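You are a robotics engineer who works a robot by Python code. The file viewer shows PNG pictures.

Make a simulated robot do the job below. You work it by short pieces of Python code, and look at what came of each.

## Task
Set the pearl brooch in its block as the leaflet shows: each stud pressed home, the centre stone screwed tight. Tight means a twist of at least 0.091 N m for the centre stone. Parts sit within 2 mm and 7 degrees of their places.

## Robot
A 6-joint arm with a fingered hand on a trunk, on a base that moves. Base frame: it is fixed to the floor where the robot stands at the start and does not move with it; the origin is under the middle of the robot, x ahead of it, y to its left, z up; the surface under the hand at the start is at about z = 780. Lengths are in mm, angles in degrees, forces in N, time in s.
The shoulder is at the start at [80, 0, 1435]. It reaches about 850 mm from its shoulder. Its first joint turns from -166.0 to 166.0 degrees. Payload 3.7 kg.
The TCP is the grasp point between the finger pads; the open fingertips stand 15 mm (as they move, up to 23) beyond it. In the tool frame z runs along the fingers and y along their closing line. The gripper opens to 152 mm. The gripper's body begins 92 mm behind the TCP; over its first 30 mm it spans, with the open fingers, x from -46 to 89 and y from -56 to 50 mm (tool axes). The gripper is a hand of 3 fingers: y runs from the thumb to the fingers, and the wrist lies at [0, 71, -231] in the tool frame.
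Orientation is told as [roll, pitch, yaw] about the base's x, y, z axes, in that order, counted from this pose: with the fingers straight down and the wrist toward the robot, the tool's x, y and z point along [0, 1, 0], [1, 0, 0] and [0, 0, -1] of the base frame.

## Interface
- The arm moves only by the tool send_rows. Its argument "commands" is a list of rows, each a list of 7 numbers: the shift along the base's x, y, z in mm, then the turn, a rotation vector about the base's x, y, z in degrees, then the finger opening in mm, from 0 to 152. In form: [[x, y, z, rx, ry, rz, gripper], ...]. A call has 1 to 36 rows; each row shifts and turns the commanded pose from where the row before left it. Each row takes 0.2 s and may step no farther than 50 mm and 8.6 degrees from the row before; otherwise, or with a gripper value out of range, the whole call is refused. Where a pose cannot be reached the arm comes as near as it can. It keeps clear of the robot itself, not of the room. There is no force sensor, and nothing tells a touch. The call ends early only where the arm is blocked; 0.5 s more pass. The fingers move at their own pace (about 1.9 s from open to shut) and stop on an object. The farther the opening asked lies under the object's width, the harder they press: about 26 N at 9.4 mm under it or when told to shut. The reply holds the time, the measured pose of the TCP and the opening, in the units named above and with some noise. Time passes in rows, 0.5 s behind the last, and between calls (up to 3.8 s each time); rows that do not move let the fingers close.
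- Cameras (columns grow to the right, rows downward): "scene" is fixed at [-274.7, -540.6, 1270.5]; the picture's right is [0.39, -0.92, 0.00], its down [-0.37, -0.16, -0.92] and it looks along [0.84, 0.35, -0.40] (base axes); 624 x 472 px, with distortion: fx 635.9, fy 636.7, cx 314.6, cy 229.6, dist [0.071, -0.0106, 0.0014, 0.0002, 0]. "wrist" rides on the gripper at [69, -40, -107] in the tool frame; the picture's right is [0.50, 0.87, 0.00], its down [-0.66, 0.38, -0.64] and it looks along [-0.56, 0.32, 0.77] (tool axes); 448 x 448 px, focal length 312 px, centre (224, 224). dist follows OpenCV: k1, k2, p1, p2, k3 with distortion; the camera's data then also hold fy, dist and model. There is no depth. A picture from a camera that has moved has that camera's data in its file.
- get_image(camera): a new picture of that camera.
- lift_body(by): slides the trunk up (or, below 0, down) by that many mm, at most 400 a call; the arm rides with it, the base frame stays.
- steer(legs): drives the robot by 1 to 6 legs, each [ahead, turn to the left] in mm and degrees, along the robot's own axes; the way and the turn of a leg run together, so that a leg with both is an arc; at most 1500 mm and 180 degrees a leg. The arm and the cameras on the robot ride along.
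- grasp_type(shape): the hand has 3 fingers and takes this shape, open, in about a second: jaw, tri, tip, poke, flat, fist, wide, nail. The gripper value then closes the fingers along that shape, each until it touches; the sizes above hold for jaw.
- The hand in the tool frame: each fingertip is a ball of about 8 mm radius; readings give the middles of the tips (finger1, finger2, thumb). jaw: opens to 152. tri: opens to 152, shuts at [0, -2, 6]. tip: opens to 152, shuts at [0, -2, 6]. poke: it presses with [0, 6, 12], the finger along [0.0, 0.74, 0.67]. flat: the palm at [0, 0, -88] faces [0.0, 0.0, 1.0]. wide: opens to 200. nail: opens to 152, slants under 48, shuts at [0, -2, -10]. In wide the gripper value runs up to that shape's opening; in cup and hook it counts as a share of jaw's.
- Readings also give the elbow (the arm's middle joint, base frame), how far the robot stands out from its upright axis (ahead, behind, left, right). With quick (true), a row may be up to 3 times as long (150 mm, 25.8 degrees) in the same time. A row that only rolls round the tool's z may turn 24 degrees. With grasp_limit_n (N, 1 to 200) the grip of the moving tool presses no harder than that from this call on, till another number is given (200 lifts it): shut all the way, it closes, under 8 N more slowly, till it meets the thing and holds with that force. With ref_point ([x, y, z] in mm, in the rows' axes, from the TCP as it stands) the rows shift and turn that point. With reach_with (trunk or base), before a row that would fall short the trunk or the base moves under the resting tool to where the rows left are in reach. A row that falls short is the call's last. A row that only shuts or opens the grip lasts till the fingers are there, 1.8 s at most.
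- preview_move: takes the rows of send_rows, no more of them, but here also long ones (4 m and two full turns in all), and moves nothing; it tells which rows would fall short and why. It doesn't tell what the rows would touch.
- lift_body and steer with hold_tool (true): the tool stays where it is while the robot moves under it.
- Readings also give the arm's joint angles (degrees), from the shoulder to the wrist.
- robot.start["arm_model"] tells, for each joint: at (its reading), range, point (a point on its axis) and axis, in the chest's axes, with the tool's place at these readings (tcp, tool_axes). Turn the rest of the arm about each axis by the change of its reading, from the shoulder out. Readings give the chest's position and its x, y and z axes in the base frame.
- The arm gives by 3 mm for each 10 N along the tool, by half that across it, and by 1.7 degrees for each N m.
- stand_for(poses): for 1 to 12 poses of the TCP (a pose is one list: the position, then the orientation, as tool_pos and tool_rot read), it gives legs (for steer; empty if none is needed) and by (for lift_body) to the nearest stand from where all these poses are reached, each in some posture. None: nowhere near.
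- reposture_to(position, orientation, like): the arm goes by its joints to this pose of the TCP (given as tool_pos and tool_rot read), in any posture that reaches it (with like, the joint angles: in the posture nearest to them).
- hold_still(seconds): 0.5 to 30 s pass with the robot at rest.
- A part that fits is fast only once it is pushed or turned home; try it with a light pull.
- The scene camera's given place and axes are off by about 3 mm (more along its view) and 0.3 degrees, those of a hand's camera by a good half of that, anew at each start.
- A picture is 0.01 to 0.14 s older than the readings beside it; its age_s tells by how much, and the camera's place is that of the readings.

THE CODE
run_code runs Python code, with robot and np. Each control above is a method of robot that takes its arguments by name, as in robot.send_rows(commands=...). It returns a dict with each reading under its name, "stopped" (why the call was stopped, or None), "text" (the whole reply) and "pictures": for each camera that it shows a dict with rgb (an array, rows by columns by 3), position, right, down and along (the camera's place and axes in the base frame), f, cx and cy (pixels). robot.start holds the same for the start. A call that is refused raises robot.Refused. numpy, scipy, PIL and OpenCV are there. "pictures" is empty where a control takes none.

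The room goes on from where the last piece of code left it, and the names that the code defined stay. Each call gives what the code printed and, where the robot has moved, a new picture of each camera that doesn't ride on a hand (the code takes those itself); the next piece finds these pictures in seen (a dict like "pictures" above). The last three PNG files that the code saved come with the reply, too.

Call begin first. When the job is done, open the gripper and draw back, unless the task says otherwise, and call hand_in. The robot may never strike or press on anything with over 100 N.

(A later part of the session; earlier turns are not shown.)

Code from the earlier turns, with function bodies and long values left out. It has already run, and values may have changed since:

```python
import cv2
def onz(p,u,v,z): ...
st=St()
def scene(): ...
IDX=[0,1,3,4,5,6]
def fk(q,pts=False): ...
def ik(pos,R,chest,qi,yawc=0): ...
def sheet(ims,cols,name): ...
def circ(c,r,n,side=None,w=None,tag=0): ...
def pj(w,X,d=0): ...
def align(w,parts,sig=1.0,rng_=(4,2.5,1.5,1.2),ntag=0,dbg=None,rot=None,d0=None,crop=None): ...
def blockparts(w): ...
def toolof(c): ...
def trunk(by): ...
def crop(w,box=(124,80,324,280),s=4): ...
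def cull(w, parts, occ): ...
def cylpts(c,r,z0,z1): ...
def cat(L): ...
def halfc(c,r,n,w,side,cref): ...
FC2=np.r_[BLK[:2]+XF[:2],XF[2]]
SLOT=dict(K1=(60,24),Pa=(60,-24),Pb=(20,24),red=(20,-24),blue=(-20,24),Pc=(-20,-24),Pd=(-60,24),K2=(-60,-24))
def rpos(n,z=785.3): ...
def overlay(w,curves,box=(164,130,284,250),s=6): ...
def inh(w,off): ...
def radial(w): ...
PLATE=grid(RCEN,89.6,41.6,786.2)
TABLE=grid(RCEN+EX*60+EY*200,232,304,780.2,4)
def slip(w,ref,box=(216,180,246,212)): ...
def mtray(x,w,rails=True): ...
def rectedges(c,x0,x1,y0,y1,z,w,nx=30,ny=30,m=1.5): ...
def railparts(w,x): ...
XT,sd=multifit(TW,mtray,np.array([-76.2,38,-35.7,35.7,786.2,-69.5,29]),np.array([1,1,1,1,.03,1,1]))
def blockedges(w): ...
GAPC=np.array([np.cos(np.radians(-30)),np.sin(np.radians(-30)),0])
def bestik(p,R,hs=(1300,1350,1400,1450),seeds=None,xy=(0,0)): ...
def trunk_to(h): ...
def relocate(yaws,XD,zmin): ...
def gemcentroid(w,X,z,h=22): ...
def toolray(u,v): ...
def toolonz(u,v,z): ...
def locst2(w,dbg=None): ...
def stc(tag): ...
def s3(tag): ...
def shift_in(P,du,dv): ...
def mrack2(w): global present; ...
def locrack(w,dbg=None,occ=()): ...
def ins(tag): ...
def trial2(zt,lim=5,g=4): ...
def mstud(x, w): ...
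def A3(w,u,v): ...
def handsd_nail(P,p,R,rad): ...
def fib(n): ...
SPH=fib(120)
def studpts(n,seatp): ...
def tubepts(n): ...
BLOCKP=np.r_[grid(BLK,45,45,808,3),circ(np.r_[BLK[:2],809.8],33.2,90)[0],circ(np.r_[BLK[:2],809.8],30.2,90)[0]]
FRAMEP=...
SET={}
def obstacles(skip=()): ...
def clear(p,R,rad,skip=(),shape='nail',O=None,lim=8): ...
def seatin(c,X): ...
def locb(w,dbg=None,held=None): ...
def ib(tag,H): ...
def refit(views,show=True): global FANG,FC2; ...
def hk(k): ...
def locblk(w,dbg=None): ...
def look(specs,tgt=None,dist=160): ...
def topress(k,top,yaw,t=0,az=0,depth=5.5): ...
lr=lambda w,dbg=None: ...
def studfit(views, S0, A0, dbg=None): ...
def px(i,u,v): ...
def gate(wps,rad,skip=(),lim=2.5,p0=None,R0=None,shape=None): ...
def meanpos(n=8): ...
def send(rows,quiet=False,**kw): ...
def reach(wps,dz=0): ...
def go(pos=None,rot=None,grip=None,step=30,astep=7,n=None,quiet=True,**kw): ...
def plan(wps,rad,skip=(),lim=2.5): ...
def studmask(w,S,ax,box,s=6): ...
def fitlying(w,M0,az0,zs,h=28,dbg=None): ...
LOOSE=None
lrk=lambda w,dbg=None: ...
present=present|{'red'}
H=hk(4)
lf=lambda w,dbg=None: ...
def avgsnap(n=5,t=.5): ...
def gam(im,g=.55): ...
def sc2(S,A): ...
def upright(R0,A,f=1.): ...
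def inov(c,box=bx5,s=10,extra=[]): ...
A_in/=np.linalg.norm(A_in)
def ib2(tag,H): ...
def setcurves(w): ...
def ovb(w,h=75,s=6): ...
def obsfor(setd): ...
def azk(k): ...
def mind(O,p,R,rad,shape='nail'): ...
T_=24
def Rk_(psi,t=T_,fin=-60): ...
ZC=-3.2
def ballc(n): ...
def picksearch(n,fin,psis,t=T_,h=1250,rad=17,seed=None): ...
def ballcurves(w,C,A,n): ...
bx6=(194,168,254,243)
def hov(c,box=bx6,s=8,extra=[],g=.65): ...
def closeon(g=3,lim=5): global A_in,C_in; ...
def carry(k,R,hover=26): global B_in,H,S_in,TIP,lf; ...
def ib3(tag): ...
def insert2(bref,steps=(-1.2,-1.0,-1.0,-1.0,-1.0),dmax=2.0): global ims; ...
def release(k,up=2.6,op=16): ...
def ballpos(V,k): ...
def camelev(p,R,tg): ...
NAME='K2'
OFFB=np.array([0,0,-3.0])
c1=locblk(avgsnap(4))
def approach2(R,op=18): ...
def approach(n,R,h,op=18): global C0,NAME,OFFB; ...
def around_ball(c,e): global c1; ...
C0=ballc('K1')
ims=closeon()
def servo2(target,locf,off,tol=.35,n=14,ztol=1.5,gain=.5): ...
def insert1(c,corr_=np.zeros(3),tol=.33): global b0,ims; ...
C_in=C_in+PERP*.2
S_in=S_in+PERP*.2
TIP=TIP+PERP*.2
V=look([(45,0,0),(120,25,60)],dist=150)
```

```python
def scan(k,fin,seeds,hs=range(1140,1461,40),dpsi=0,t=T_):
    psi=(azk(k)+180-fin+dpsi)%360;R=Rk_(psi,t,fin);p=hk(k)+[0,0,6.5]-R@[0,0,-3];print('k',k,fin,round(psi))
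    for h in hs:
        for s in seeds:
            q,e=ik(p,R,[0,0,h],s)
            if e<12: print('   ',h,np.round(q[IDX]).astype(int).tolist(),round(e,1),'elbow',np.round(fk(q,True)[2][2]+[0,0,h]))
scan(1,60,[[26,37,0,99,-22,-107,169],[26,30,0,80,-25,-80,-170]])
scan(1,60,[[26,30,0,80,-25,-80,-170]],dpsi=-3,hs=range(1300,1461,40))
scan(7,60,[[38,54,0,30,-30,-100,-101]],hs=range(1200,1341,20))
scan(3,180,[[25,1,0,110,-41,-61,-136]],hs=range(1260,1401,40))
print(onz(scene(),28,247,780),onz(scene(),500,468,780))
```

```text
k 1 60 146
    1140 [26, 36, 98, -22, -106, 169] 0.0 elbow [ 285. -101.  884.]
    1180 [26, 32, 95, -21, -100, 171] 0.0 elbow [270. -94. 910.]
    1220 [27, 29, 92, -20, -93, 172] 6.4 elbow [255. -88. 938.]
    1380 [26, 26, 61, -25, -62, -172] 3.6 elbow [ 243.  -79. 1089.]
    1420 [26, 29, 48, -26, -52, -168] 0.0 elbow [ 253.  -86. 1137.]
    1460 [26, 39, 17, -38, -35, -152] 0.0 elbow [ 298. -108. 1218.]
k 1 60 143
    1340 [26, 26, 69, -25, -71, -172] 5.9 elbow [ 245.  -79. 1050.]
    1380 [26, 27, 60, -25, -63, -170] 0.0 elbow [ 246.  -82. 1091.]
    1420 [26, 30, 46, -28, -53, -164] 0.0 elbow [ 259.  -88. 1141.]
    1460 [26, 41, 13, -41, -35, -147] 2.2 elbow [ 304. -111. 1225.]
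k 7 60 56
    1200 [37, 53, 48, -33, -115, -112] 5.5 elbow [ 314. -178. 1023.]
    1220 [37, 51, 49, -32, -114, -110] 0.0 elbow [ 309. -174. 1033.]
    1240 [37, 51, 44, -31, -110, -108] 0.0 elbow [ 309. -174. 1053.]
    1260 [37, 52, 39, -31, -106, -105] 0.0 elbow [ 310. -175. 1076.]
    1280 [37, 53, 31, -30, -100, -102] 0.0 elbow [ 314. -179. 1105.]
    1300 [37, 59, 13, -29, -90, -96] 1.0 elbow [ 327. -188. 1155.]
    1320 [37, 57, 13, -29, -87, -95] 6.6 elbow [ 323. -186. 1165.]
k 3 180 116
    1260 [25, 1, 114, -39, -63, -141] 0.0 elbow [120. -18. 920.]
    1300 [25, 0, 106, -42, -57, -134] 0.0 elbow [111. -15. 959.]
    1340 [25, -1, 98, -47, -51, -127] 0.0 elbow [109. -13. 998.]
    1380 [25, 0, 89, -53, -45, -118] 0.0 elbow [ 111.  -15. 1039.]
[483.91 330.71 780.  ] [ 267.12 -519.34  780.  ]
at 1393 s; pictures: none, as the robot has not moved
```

```python
def picklist(n,fin,psis,hs=(1240,1300,1360),minc=4.5):
    O=obstacles();C=ballc(n);O={k:P[np.hypot(*(P-C)[:,:2].T)<130] for k,P in O.items()};oth={k:P for k,P in O.items() if len(P) and k!=n}
    for psi in psis:
        R=Rk_(psi,T_,fin);p=C-R@[0,0,ZC];a=min(mind(oth,p,R,17),mind(oth,p,R,11.5))
        if a[0]<minc: continue
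        out=[]
        for h in hs:
            q,e=ik(p,R,[0,0,h],[45,30,0,70,-25,-85,-45-psi*.9])
            if e<.5 and q[3]>25: out.append((h,np.round(q[IDX]).astype(int).tolist()))
        if out: print(n,fin,psi,a,out[0],[o[0] for o in out])
for fin in (-60,60,180):
    for n in ('Pd','Pc','Pb','Pa'): picklist(n,fin,range(-10,135,7))
```

```text
Pd -60 -10 (6.8, 'block') (1300, [44, 23, 80, -34, -114, -38]) [1300, 1360]
Pd -60 -3 (6.1, 'block') (1300, [45, 22, 83, -35, -111, -45]) [1300, 1360]
Pd -60 4 (6.0, 'block') (1300, [45, 20, 85, -35, -107, -52]) [1300, 1360]
Pd -60 11 (6.8, 'block') (1240, [46, 21, 97, -37, -113, -67]) [1240, 1300, 1360]
Pd -60 18 (9.1, 'plate') (1240, [47, 20, 99, -36, -110, -73]) [1240, 1300, 1360]
Pd -60 25 (9.1, 'plate') (1240, [49, 19, 100, -34, -106, -80]) [1240, 1300, 1360]
Pd -60 32 (9.1, 'plate') (1240, [50, 18, 101, -31, -103, -86]) [1240, 1300, 1360]
Pd -60 39 (9.1, 'plate') (1240, [52, 18, 102, -28, -99, -93]) [1240, 1300, 1360]
Pd -60 46 (8.7, 'K2') (1240, [53, 17, 103, -25, -96, -100]) [1240, 1300, 1360]
Pd -60 53 (4.5, 'K2') (1240, [55, 17, 103, -21, -93, -107]) [1240, 1300, 1360]
Pd -60 95 (5.6, 'K2') (1240, [63, 22, 96, 5, -84, -149]) [1240, 1300, 1360]
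Pd -60 102 (5.7, 'Pc') (1240, [63, 23, 94, 10, -84, -156]) [1240, 1300, 1360]
Pc -60 60 (7.0, 'Pd') (1240, [58, 27, 86, -16, -84, -113]) [1240, 1300, 1360]
Pc -60 67 (7.2, 'K2') (1240, [59, 28, 86, -12, -82, -121]) [1240, 1300, 1360]
Pb -60 11 (5.8, 'blue') (1240, [42, 33, 76, -36, -108, -58]) [1240, 1300, 1360]
Pb -60 18 (7.4, 'block') (1240, [43, 32, 78, -35, -105, -65]) [1240, 1300, 1360]
Pb -60 53 (4.5, 'red') (1240, [49, 28, 85, -24, -88, -99]) [1240, 1300, 1360]
Pa -60 60 (7.0, 'Pb') (1240, [53, 39, 64, -20, -76, -105]) [1240, 1300]
Pa -60 67 (7.2, 'red') (1240, [54, 40, 63, -16, -73, -113]) [1240, 1300]
Pd 60 88 (4.8, 'K2') (1240, [45, 39, 65, -33, -96, -146]) [1240, 1300]
Pd 60 116 (4.6, 'Pc') (1240, [44, 31, 79, -26, -89, -172]) [1240, 1300, 1360]
Pd 60 123 (7.3, 'block') (1360, [44, 29, 58, -26, -64, -167]) [1360]
Pb 60 116 (4.6, 'Pa') (1240, [40, 47, 49, -28, -77, -162]) [1240, 1300]
Pb 60 123 (9.0, 'Pa') (1240, [40, 44, 54, -25, -76, -169]) [1240, 1300]
Pb 60 130 (5.5, 'K1') (1300, [40, 43, 45, -25, -63, -171]) [1300]
Pd 180 67 (6.7, 'blue') (1240, [35, 20, 90, -62, -88, -112]) [1240, 1300, 1360]
Pd 180 74 (9.2, 'plate') (1240, [36, 17, 94, -59, -83, -118]) [1240, 1300, 1360]
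Pd 180 81 (9.1, 'plate') (1240, [37, 14, 99, -55, -77, -123]) [1240, 1300, 1360]
Pd 180 88 (9.1, 'plate') (1240, [39, 11, 102, -50, -72, -129]) [1240, 1300, 1360]
Pd 180 95 (9.2, 'plate') (1240, [41, 9, 105, -43, -66, -136]) [1240, 1300, 1360]
Pd 180 102 (8.2, 'block') (1240, [43, 7, 108, -36, -61, -144]) [1240, 1300, 1360]
Pd 180 109 (6.9, 'block') (1240, [46, 5, 110, -27, -57, -153]) [1240, 1300, 1360]
Pd 180 116 (6.2, 'block') (1240, [49, 4, 111, -16, -53, -164]) [1240, 1300, 1360]
Pd 180 123 (6.0, 'block') (1360, [53, 2, 88, -8, -26, -171]) [1360]
Pb 180 67 (6.7, 'K1') (1240, [33, 34, 65, -63, -86, -102]) [1240, 1300]
Pb 180 74 (6.4, 'blue') (1240, [33, 30, 72, -61, -80, -109]) [1240, 1300, 1360]
Pa 180 74 (6.4, 'red') (1240, [37, 42, 50, -62, -72, -102]) [1240]
at 1393 s; pictures: none, as the robot has not moved
```

```python
ZC=-2.8
def obstacles(skip=()):
    O={}
    for n in SLOT:
        if n in skip: continue
        O[n]=np.r_[tubepts(n),studpts(n,rpos(n,798))] if n in present else tubepts(n)
    O['plate']=PLATE;O['block']=BLOCKP;O['frame']=FRAMEP;O['table']=TABLE
    for k,n in SET.items(): O['set%d'%k]=studpts(n,hk(k))
    if LOOSE is not None: O['loose']=LOOSE
    return O
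Rp=Rk_(63)
c,e=approach('Pc',Rp,1290)
c=locrack(avgsnap(5))
sheet([gam(overlay(c,ballcurves(c,C0,[0,0,1],NAME),(194,140,254,215),10),.8)],1,'a.png')
```

```text
trunk [-0.1, 0.5, 1353.6] tool moved [-0.4 -0.4 -1.5] None [58.8, 26.0, 0.0, 78.2, -15.3, -73.7, -114.1] [174.5, -156.7, 1063.5]
gate {'Pc': 3.8, 'Pd': 9.2, 'K2': 9.3, 'plate': 9.5}
servo 6 err [-0.18 -0.08  0.31] n 214 med 0.19 sd [0.07 0.04 0.06]
at 1405 s; pictures: scene, a.png
```

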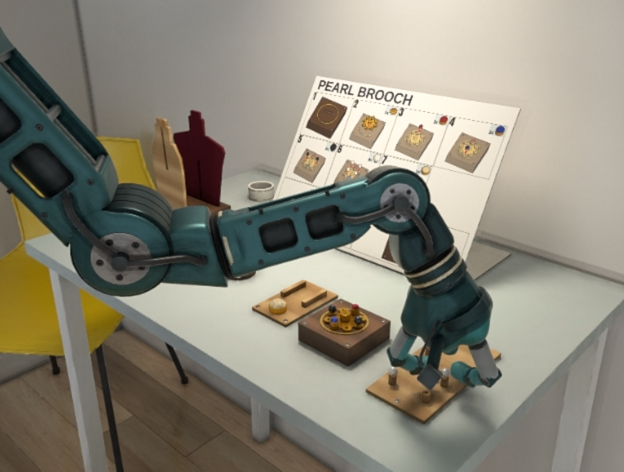

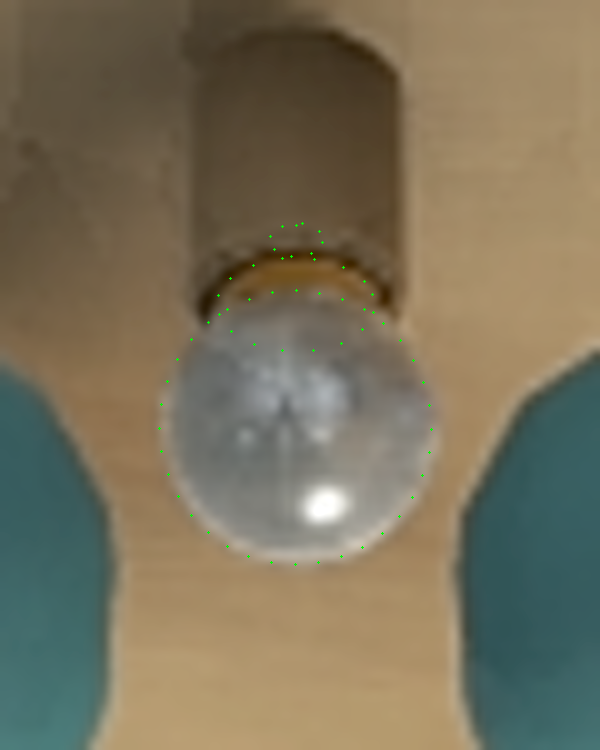

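```python
def down_close(c):
    global c1,ims
    p,R=toolof(c);d=p+R@OFFB-C0;assert np.hypot(*d[:2])<.55,d
    trunk(-(d[2]-1.2));c1=locrack(avgsnap(3));p,R=toolof(c1);d=p+R@OFFB-C0
    if d[2]>.45: trunk(-d[2]+.1);c1=locrack(avgsnap(3))
    print('before',seatin(c1,C0),radial(c1))
    im0=gam(overlay(c1,ballcurves(c1,C0,[0,0,1],NAME),bx6,8),.65)
    ims=closeon();sheet([im0,ims[0],ims[2]],3,'a.png')
down_close(c)
```

```text
before [ 0.51 -0.17 -2.53] [15.97 17.46 17.2 ]
[ 0.52 -0.21 -2.27] 6.8 [12.11 10.55 11.  ] [-10.2 -10.3 -10.1]
[12.11 10.55 11.  ] [-10.2 -10.3 -10.1]
[12.11 10.55 11.  ] [-10.2 -10.3 -10.1]
at 1414 s; pictures: scene, a.png
```

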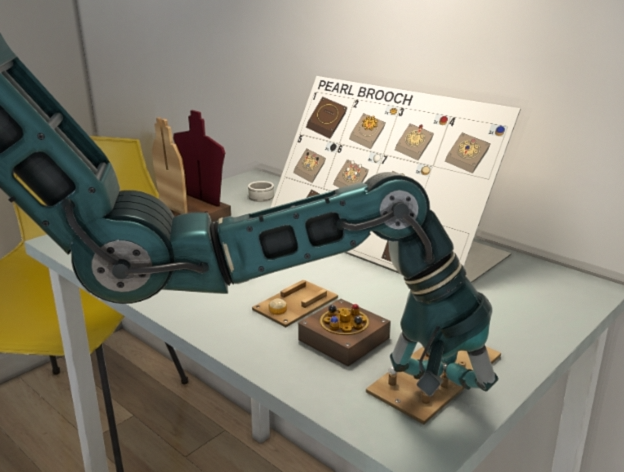

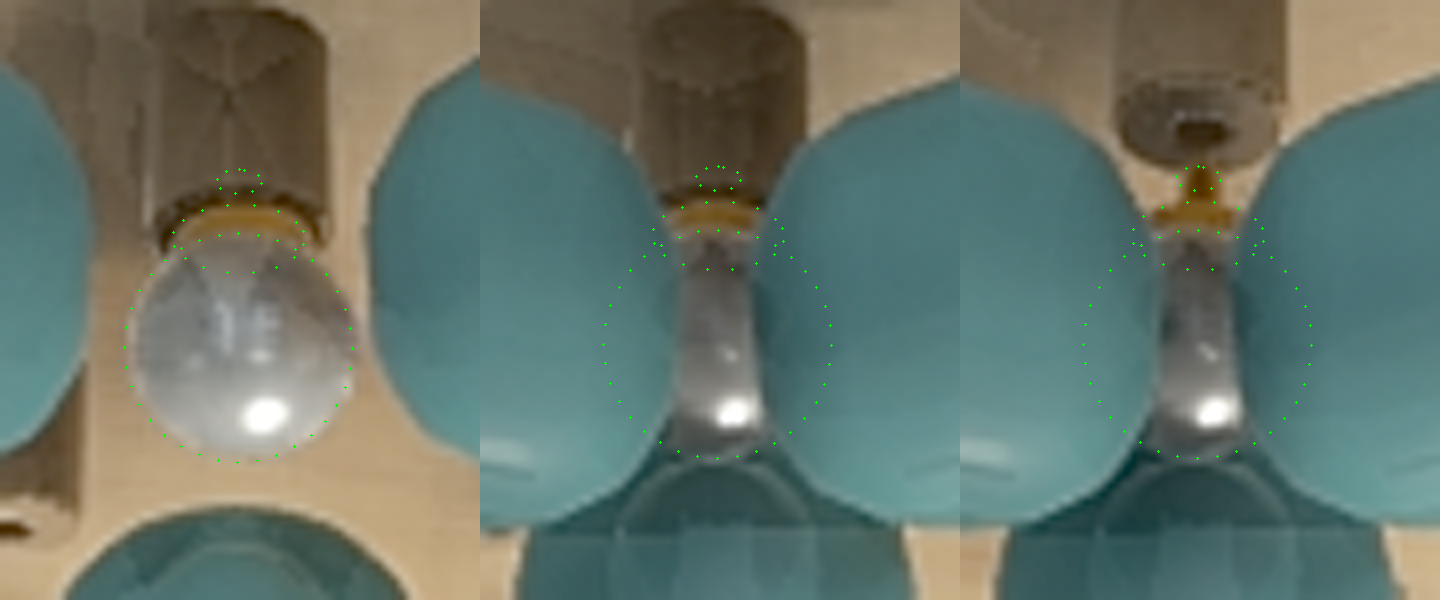

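```python
C_in=shift_in(C_in,.3,0);ref=ims[2]
O=obsfor(SET)
for dp in (-4,-2,0,2,4):
    R=Rk_(azk(5)+240+dp);p=hk(5)+[0,0,6.5]-R@C_in;print(dp,clear(p,R,11.3,O=O,lim=4))
c,dbg=carry(5,Rk_(azk(5)+240),hover=28)
sheet([ref,hov(c),cv2.resize(dbg[0],(600,600))[:,60:540]],3,'a.png')
```

```text
-4 {'set4': -0.9, 'set6': 0.1, 'frame': 2.2}
-2 {'set4': -0.4, 'set6': -0.4, 'frame': 2.2}
0 {'set6': -0.7, 'set4': 0.0, 'frame': 2.2}
2 {'set6': -0.9, 'set4': 0.5, 'frame': 2.2}
4 {'set6': -1.4, 'set4': 0.9, 'frame': 2.2}
gate {'set4': 4.1, 'set6': 4.3, 'frame': 9.5}
(np.float64(8.526513243940999e-13), np.float64(77.5), array([  47.48,   11.92,    0.  ,   97.08,   -8.27,  -76.16, -126.63]))
[ 1.26  0.53 26.05] [-0.  0.  1.] [-1.51  0.48  0.77] 159 [0.1  0.06 0.1 ] [12.04 10.55 11.  ] [ -8.8 -10.3 -10.1]
at 1419 s; pictures: scene, a.png
```

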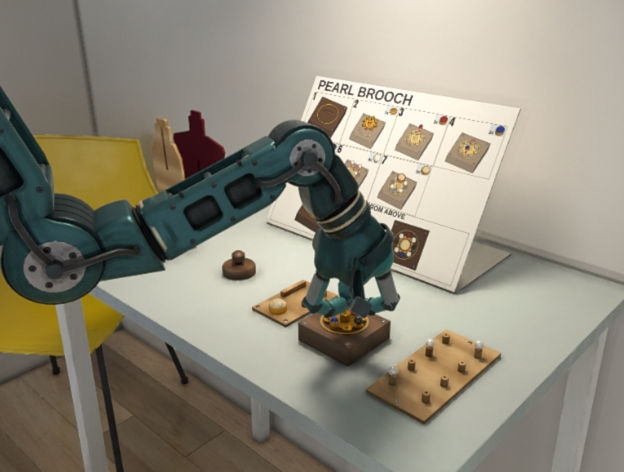

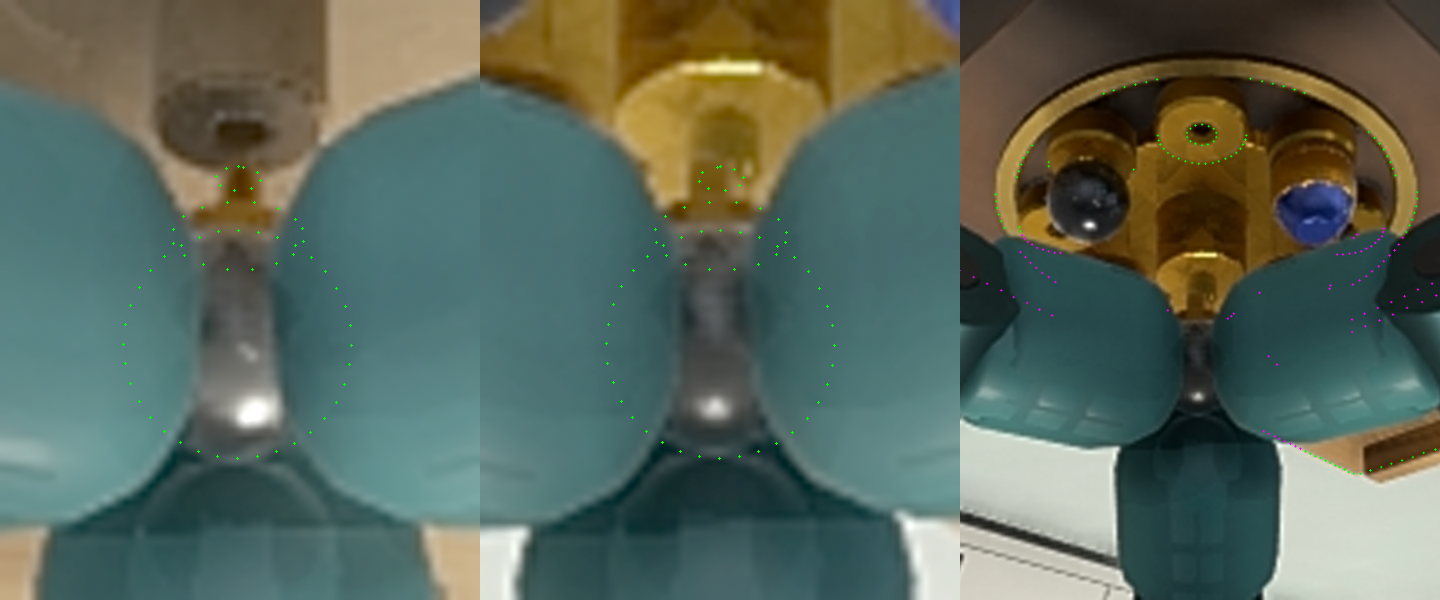

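```python
p,R=toolof(c);d=p+R@TIP-H
go(st.pos-d*[1,1,0]);ims=[]
for by in (-8,-7,-6):
    trunk(by);c=lf(avgsnap(8));p,R=toolof(c);print(p+R@TIP-H,c['n'],c['sd'])
    im=crop(c,(208,176,240,208),16).astype(float);lo,hi=np.percentile(im,[1,99]);im=np.clip((im-lo)/(hi-lo),0,1)**.7*255;im=im.astype(np.uint8).copy()
    for P in ballcurves(c,p+R@C_in,R@A_in,NAME)[2:]:
        for q in (pj(c,P)-[208,176]+.5)*16-.5: cv2.circle(im,(int(round(q[0])),int(round(q[1]))),1,(0,255,0),-1)
    ims.append(im)
sheet(ims,3,'a.png')
```

```text
[-0.29 -0.46 18.12] 90 [0.15 0.08 0.14]
[-0.71 -0.46 11.23] 80 [0.16 0.09 0.15]
[-0.48 -0.37  5.12] 77 [0.18 0.1  0.15]
at 1424 s; pictures: scene, a.png
```

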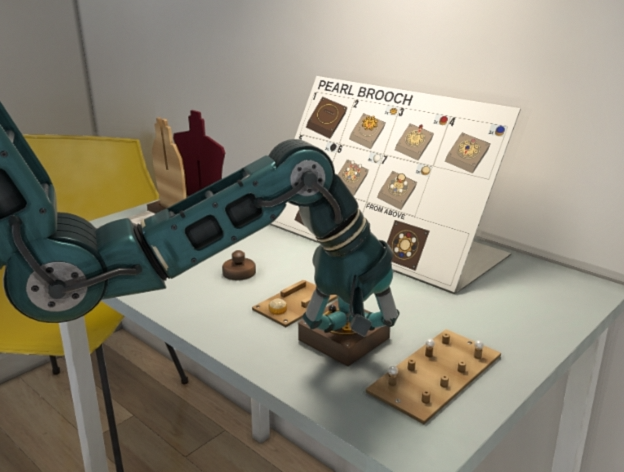

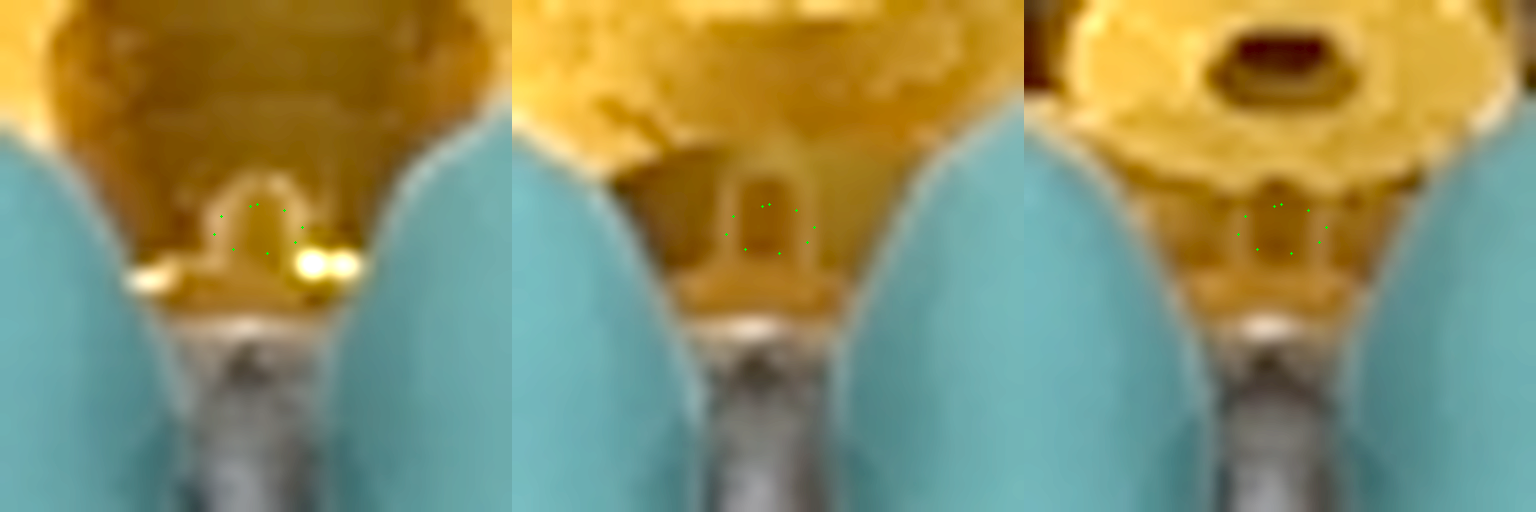

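```python
TIP=TIP+GAPC*.3;S_in=S_in+GAPC*.15+[0,0,.2]
c=insert1(c);sheet(ims,5,'a.png')
```

```text
servo2 [[0.7, 0.5, -1.0], [0.8, 0.5, -1.0], [0.7, 0.5, -1.0], [0.1, 0.3, -1.3], [-0.2, 0.2, 0.2]]
hover tip-hole [ 0.24 -0.21  3.8 ] seat z 7.48 vis-cmd [ 0.54 -0.39  1.35] [11.32 11.03 10.82] [-11.  -10.4 -10.4] 76
1.5 tip-hole [-0.28  0.35  1.15] seat z 4.83 vis-cmd [0.01 0.17 1.  ] [10.36 11.03 11.1 ] [ -9.6 -10.4 -10.1] 68
0.1 tip-hole [ 0.11  0.45 -0.42] seat z 3.26 vis-cmd [0.4  0.27 0.48] [10.36 11.03 11.1 ] [ -9.6 -10.4 -10.1] 70
-1.0 tip-hole [ 3.77  2.09 -5.24] seat z -1.56 vis-cmd [ 4.07  1.91 -3.76] [10.36 11.03 11.1 ] [ -9.6 -10.4 -10.1] 44
-1.8 tip-hole [-0.11 -0.02  2.72] seat z 6.4 vis-cmd [ 0.19 -0.21  0.76] [11.72 11.03 11.4 ] [ -9.4 -10.4 -10.8] 74
at 1435 s; pictures: scene, a.png
```

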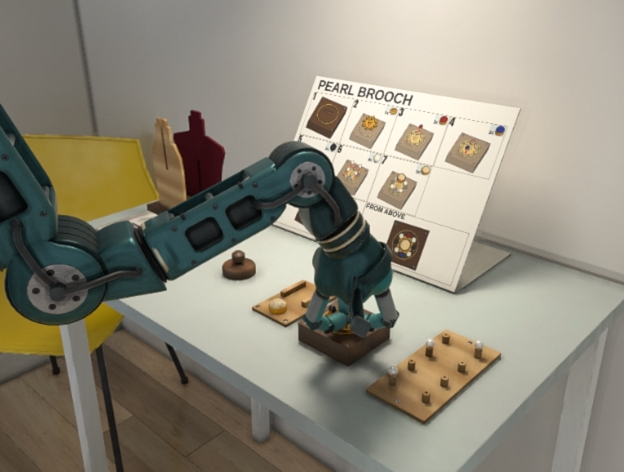

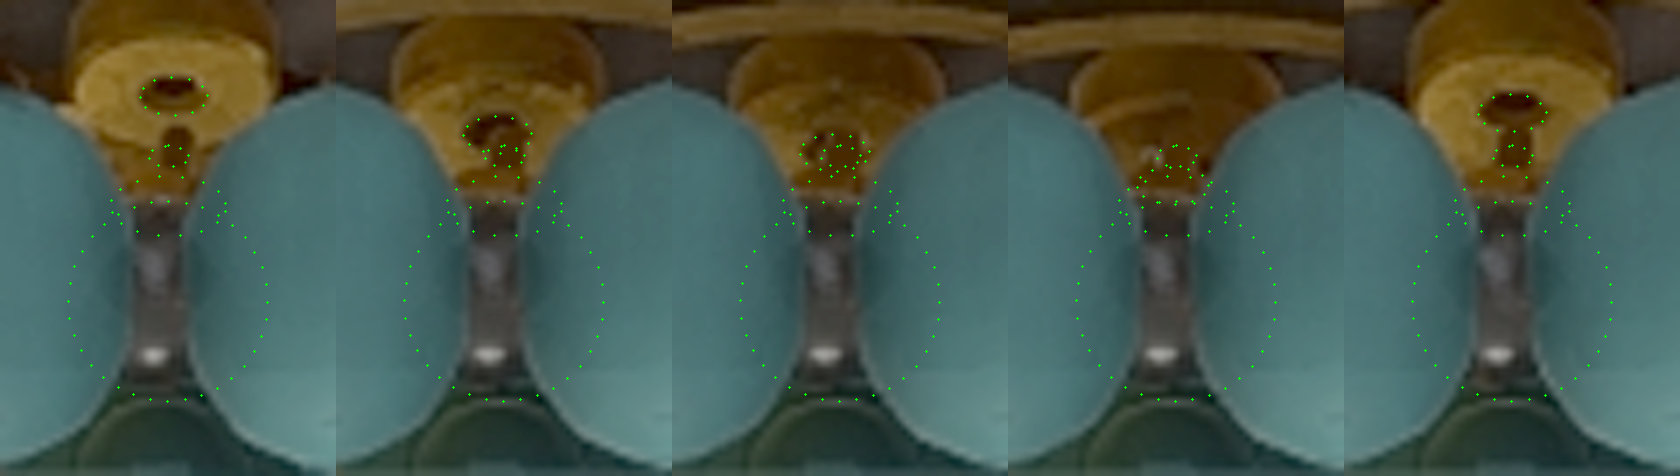

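```python
def locbt(w,prev):
    # localise starting from the last good fix plus the commanded move
    L=[mtray(XT,w)]+blockedges(w)+[p_[:2] for p_ in blockparts(w)];P,N=cat(L)
    occ=[studpts(n,hk(k)) for k,n in SET.items()]+[cylpts(FC2,6.8,811,822.6),cylpts(FC2,2.2,822,827),inh(w,C_in+[0,0,2])+[0,0,4]+SPH*8]
    cups=[cylpts(hk(k),6.3,808.3,813.4) for k in range(8)]
    w=dict(w);w['position']=prev['position']+(w['cmd'][0]-prev['cmd'][0])
    for key in ('right','down','along'): w[key]=prev[key]
    parts=cull(w,[(P,N,np.zeros(len(P)))],occ+cups);F=[]
    for k in range(8):
        F+=[halfc(hk(k)-[0,0,.11],6.17,20,w,1,hk(k))]
        if k not in SET: F+=[circ(hk(k),2.07,14)[:2]]
    P,N=cat(F);parts+=cull(w,[(P,N,np.zeros(len(P)))],occ)
    return align(w,parts,sig=.6,rng_=(3,2,1.5,1.2))
def push(c,steps,b0=None,dmax=1.0):
    global ims
    ims=[];p,R=toolof(c);b0=(p-st.pos)[2] if b0 is None else b0
    for by in steps:
        trunk(by);c=locbt(avgsnap(3),c);p,R=toolof(c);b=(p-st.pos)[2]-b0
        print(by,'tip-hole',p+R@TIP-H,'seat z',round((p+R@S_in-H)[2],2),'defl',round(b,2),'rd',np.round(c['tp']-st.pos,1),radial(c),c['tips'][:,2],c['n'])
        ims.append(hov(c,(200,168,248,236),7,[circ(H,2.1,12)[0]]))
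        if b>dmax: break
    return c,b0
c,b0=push(c,[-2.2,-1.2,-1.2,-1.0]);sheet(ims,5,'a.png')
```

```text
-2.2 tip-hole [-0.08 -0.09  0.52] seat z 4.2 defl 0.0 rd [ 0.1 -0.2 -0.4] [11.41 11.03 11.4 ] [-10.6 -10.4 -10.8] 69
-1.2 tip-hole [-0.18 -0.09 -0.56] seat z 3.12 defl 0.13 rd [ 1.1 -1.   1.9] [10.96 11.03 11.4 ] [ -9.7 -10.4 -10.8] 64
-1.2 tip-hole [-0.53 -0.04 -0.85] seat z 2.83 defl 1.03 rd [ 0.6 -1.   2.8] [7.56 8.03 9.  ] [-12.3 -13.  -11.6] 61
at 1439 s; pictures: scene, a.png
```

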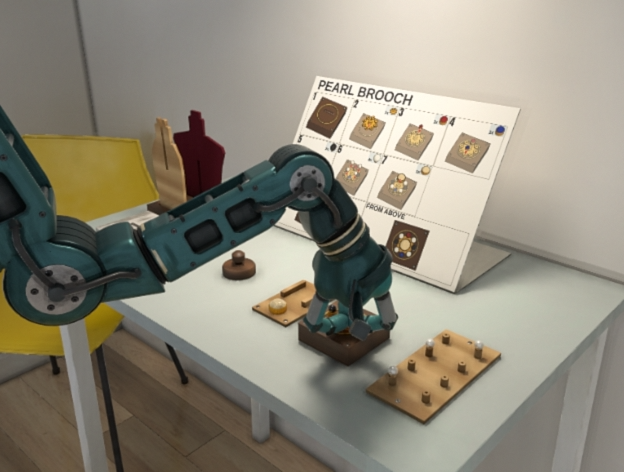

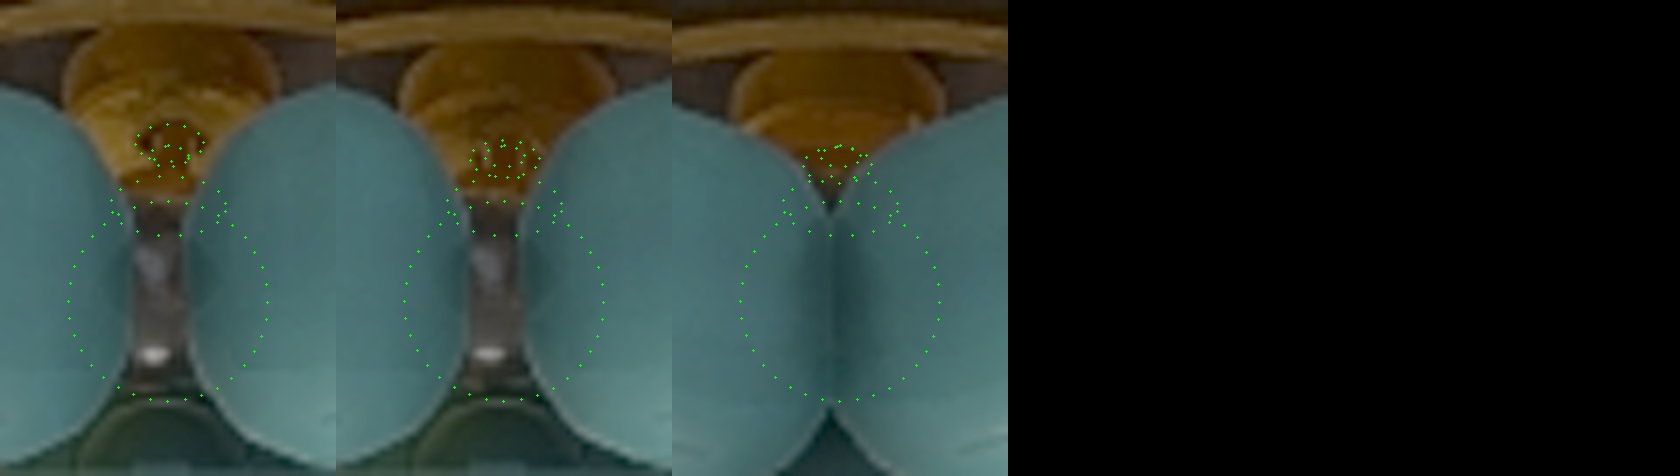

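```python
cpop=c
trunk(10);c=locb(avgsnap(4));SET[5]='Pc';im=gam(overlay(c,setcurves(c),(184,140,264,230),8),.7)
trunk(18);go(st.pos+[0,0,5],grip=30,n=5)
V=[locblk(avgsnap(3))]+look([(60,0,0)],dist=150)
sheet([ovb(w) for w in V],2,'a.png');sheet([im],1,'b.png');print(ballpos(V,5),ballpos(V,6))
```

```text
(array([-0.16,  0.04, -0.12,  0.12]), array([0.05, 0.03, 0.09, 0.02])) (array([-0.08, -0.21,  0.3 , -0.06]), array([0.09, 0.05, 0.12, 0.03]))
at 1447 s; pictures: scene, a.png, b.png
```

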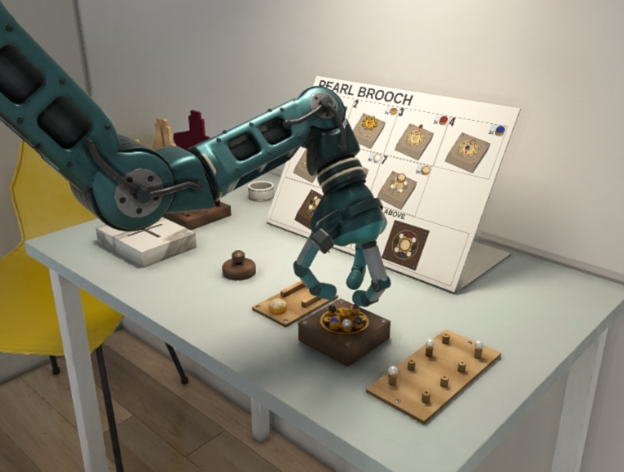

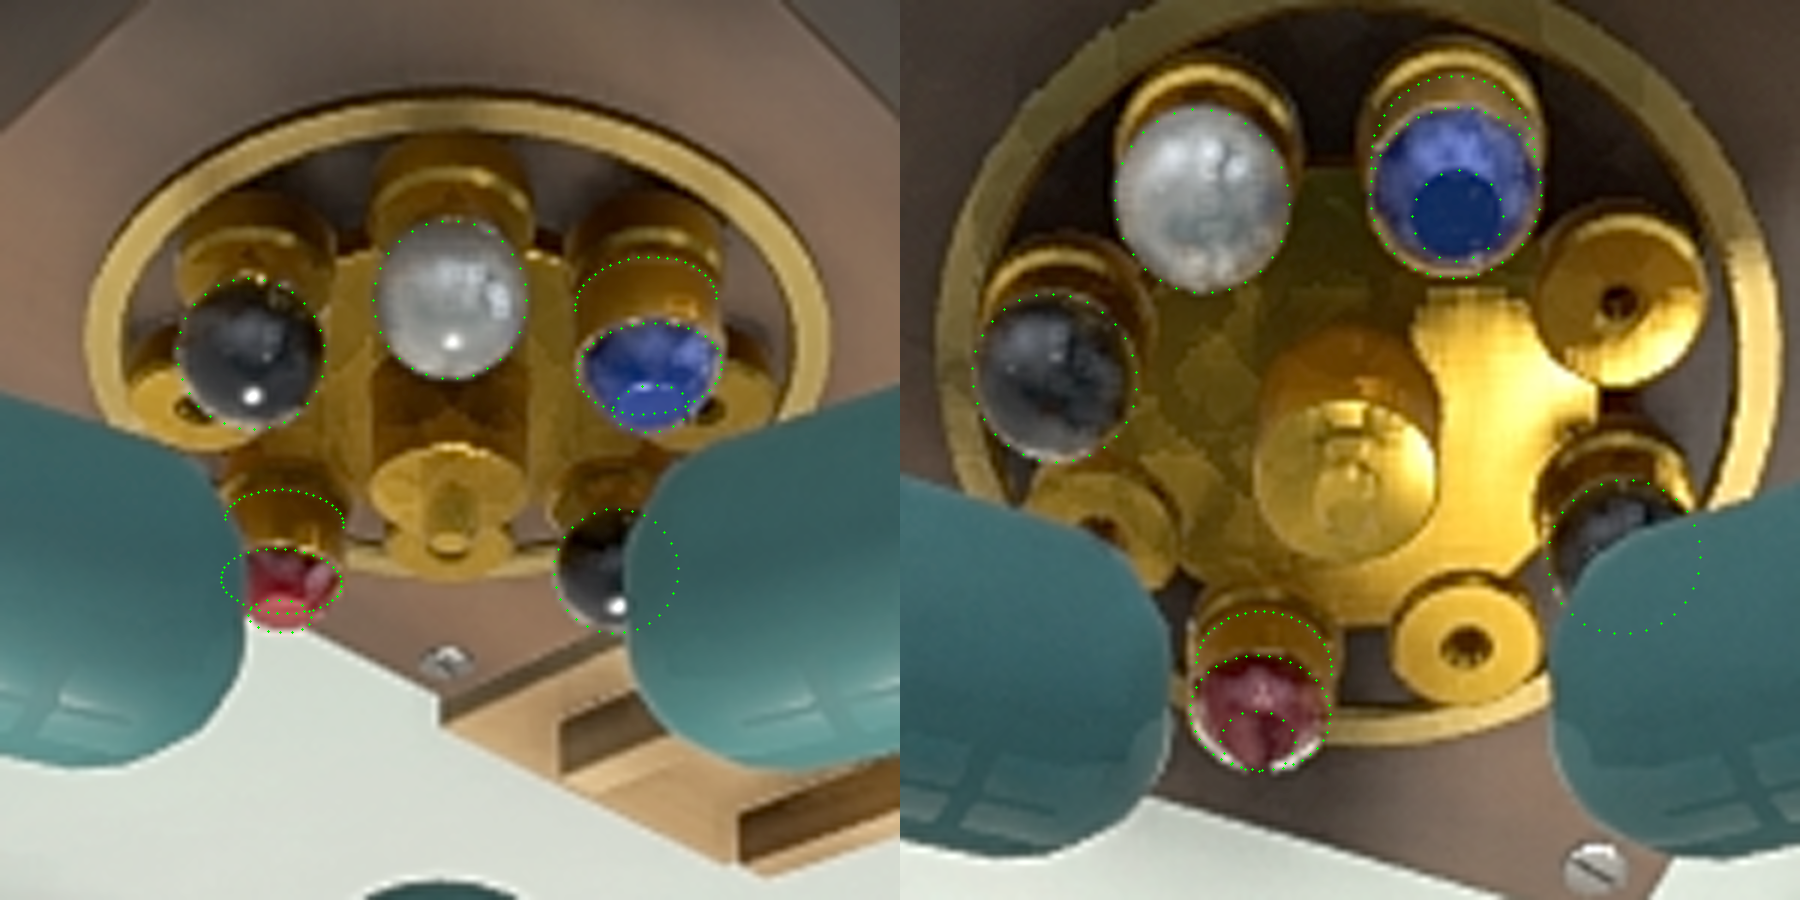

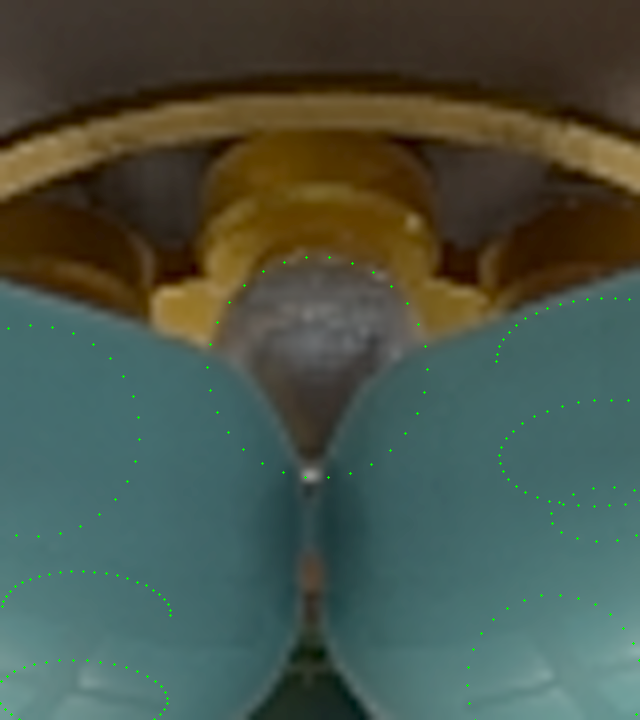

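```python
c=topress(5,12.4,azk(5)+240-360,12,azk(5)-180)
go(st.pos+[0,0,8],grip=30,n=5)
V=look([(45,0,0),(110,25,50)],dist=150)
sheet([ovb(w) for w in V],2,'a.png');refit(V);print(ballpos(V,5),ballpos(V,6))
```

```text
clear {'set6': 1.8, 'set4': 2.1, 'frame': 2.3}
servo 2 err [ 0.12 -0.5   0.77] n 97 med 0.17 sd [0.09 0.07 0.1 ] 
[0.1  0.31 0.79] defl 0.0 [-10.4  -9.7 -10. ] [6.66 5.38 5.7 ]
[ 0.23  0.22 -0.86] defl 0.85 [-11.2 -10.4 -10.9] [5.38 5.55 4.85]
[ 0.3   0.14 -1.08] defl 2.63 [-11.2 -10.4 -10.9] [5.38 5.55 4.85]
[ 0.07 -0.04 -0.96] defl 4.76 [-11.2 -10.7 -10.9] [5.38 4.65 4.85]
frame [  0.35  -0.48 813.14 -18.99] [0.05 0.04 0.06 0.08]
(array([-0.22, -0.19, -0.21,  0.14]), array([0.04, 0.03, 0.05, 0.02])) (array([-0.37, -0.31,  0.55, -0.08]), array([0.06, 0.04, 0.07, 0.03]))
at 1467 s; pictures: scene, a.png
```

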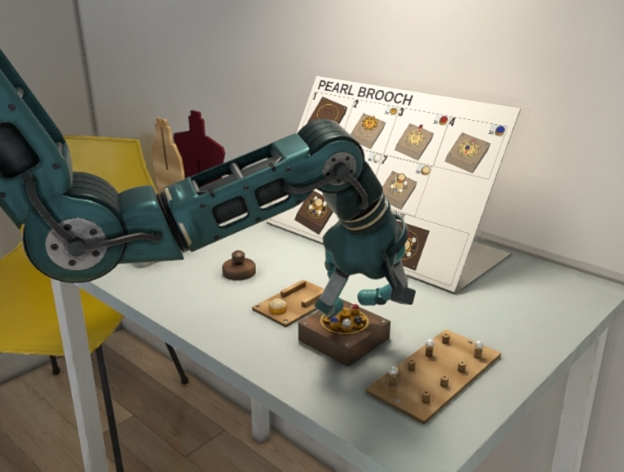

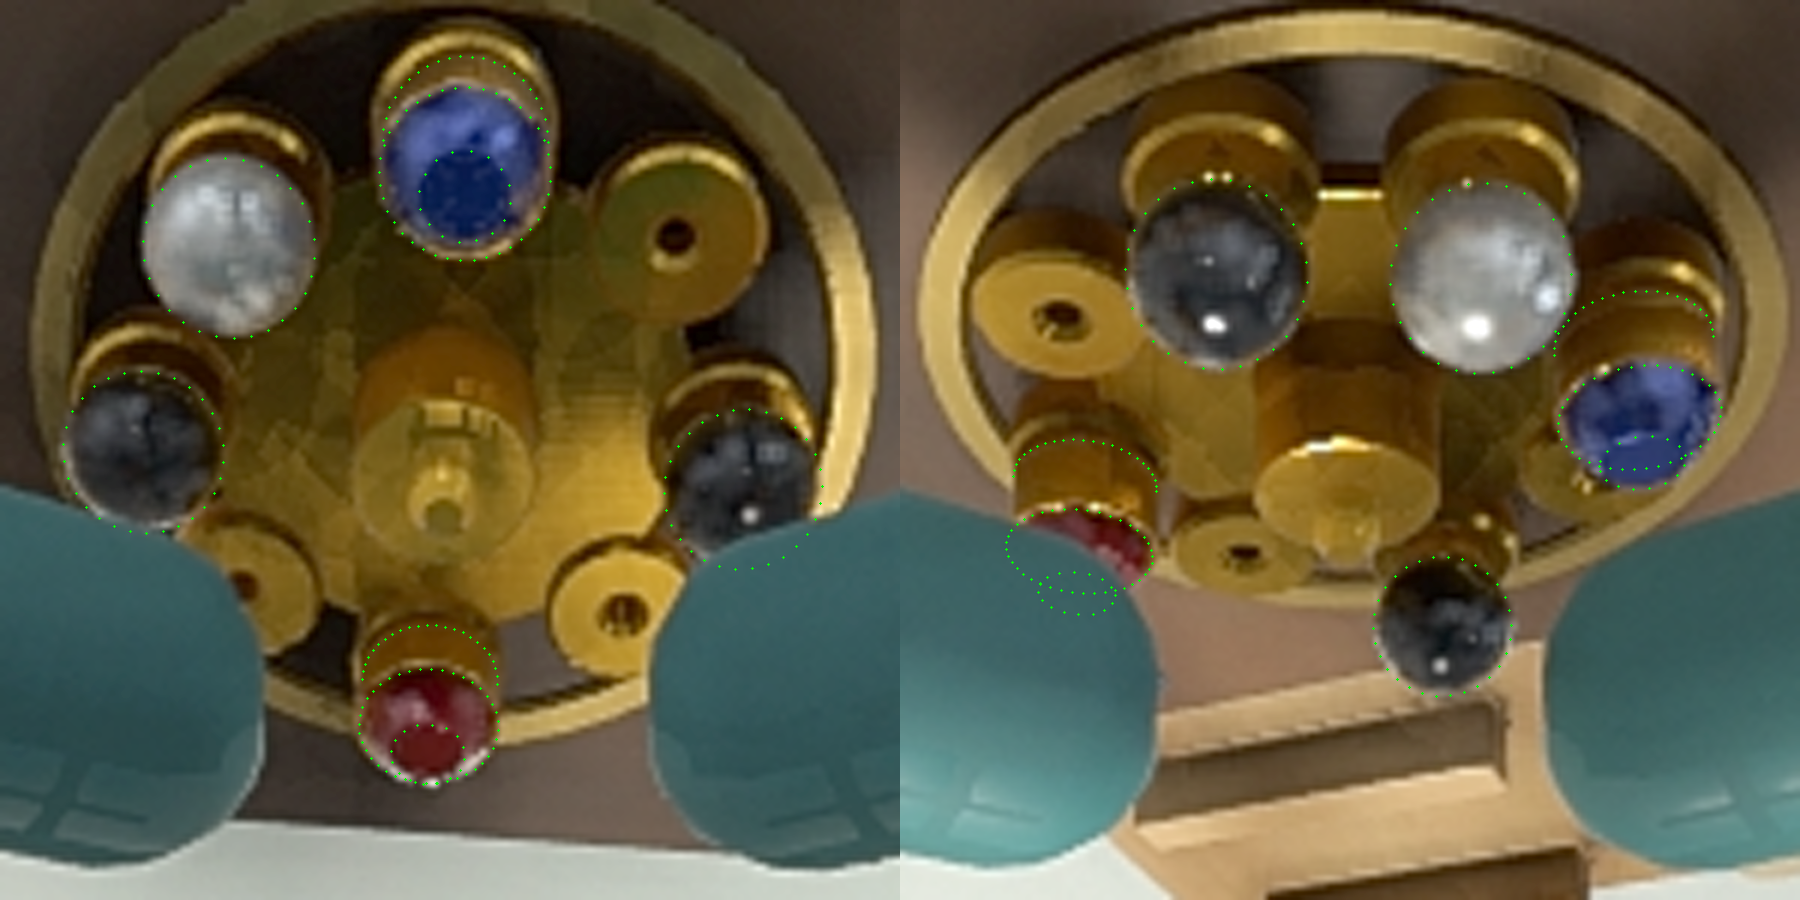

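```python
ZC=-3.7
Rp=Rk_(63)
c,e=approach('Pa',Rp,1270)
c=locrack(avgsnap(4));down_close(c)
```

```text
trunk [-0.4, -0.3, 1338.8] tool moved [0.4 0.5 0. ] None [53.0, 39.6, 0.0, 57.3, -18.7, -68.2, -106.1] [227.0, -194.2, 1097.3]
gate {'Pa': 3.6, 'plate': 8.7, 'Pb': 8.8, 'red': 9.2}
servo 12 err [-0.36 -0.02  0.44] n 140 med 0.21 sd [0.07 0.04 0.07] 
before [ 0.47 -0.19 -3.82] [15.9  17.37 17.3 ]
[ 0.46 -0.19 -3.63] 8.5 [11.44 11.37 11.41] [-11.3 -10.7 -11. ]
[11.44 11.37 11.41] [-11.3 -10.7 -11. ]
[11.44 11.37 11.41] [-11.3 -10.7 -11. ]
at 1493 s; pictures: scene, a.png
```

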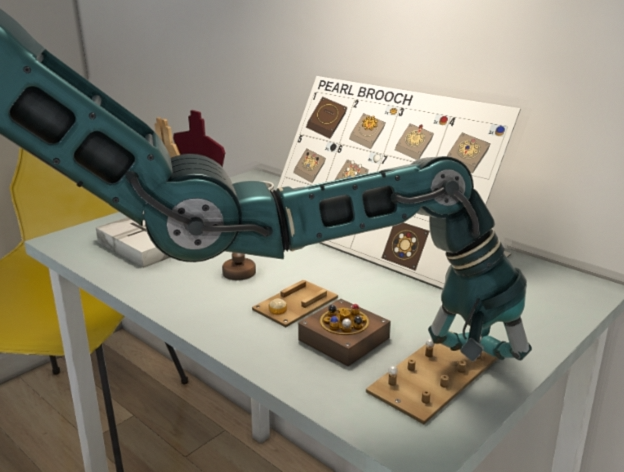

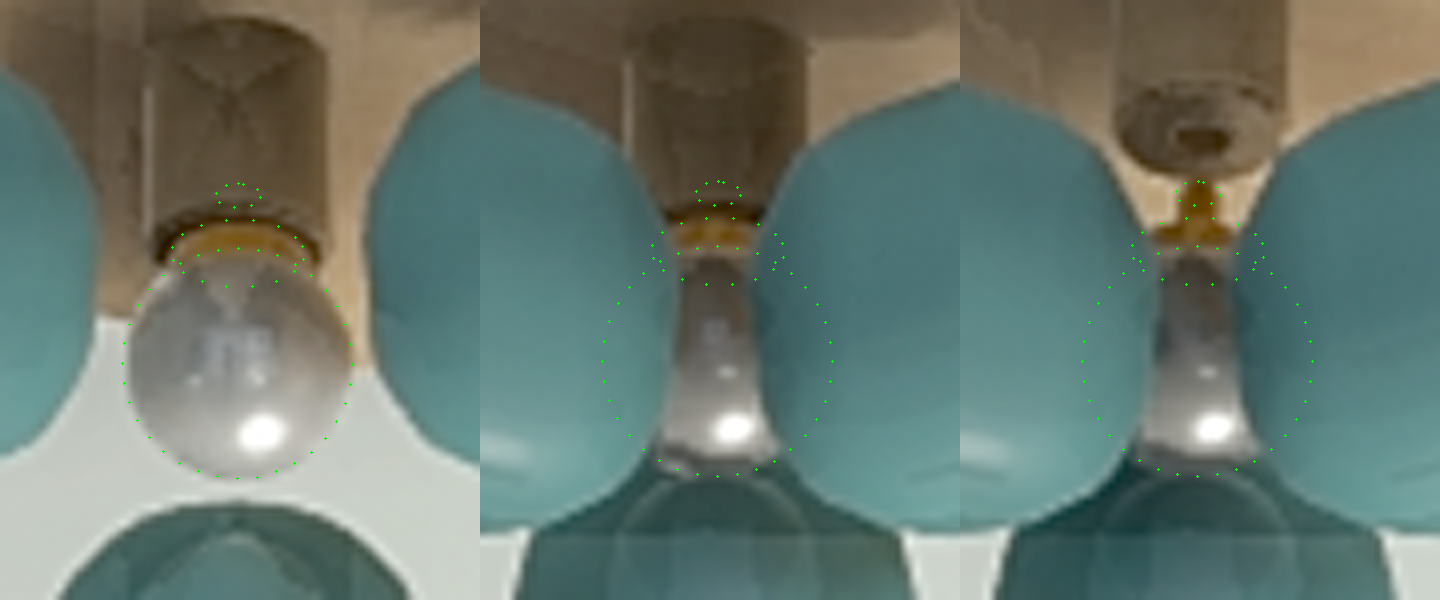

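```python
ref=ims[2];present.discard('Pa')
psi3=azk(3)+240-360;R3_=Rk_(psi3);p=hk(3)+[0,0,6.5]-R3_@C_in
trunk(35);print(st.pos,st.last['chest position'])
w1=(np.array([405,-370,848.]),Rk_(45))
plan([w1],11.5);go(*w1,step=10,astep=3)
q,e=ik(st.pos,st.R,[0,0,1435],st.last['joint angles']);print(q,e);assert e<1 and q[3]>25
trunk_to(1435);st.R=Rk_(45)
c=avgsnap(4);im1=hov(c)
c,dbg=carry(3,R3_,hover=30)
sheet([ref,im1,hov(c),cv2.resize(dbg[0],(600,600))[:,60:540]],4,'a.png')
```

```text
[ 449.26 -462.48  844.33] [0.8, -0.1, 1312.2]
gate {}
[ 46.34  19.91   0.    66.13 -29.99 -68.81 -77.2 ] 2.91096553861653e-13
trunk [0.9, 0.1, 1432.9] tool moved [ 0.2 -0.3  0. ] None [46.3, 20.0, 0.0, 66.1, -30.3, -68.8, -77.2] [182.6, -107.9, 1123.8]
gate {'set4': 2.7, 'set2': 3.0, 'frame': 8.3}
(np.float64(6.606885513841772e-11), np.float64(58.81962133938893), array([  27.04,   21.52,    0.  ,   58.82,  -27.57, -100.17,  -15.79]))
[-1.14 -0.32 26.78] [ 0.01 -0.    1.  ] [-0.1  -1.02 -0.98] 143 [0.09 0.07 0.1 ] [11.46 11.37 11.4 ] [-10.7 -10.7 -10.2]
at 1505 s; pictures: scene, a.png
```

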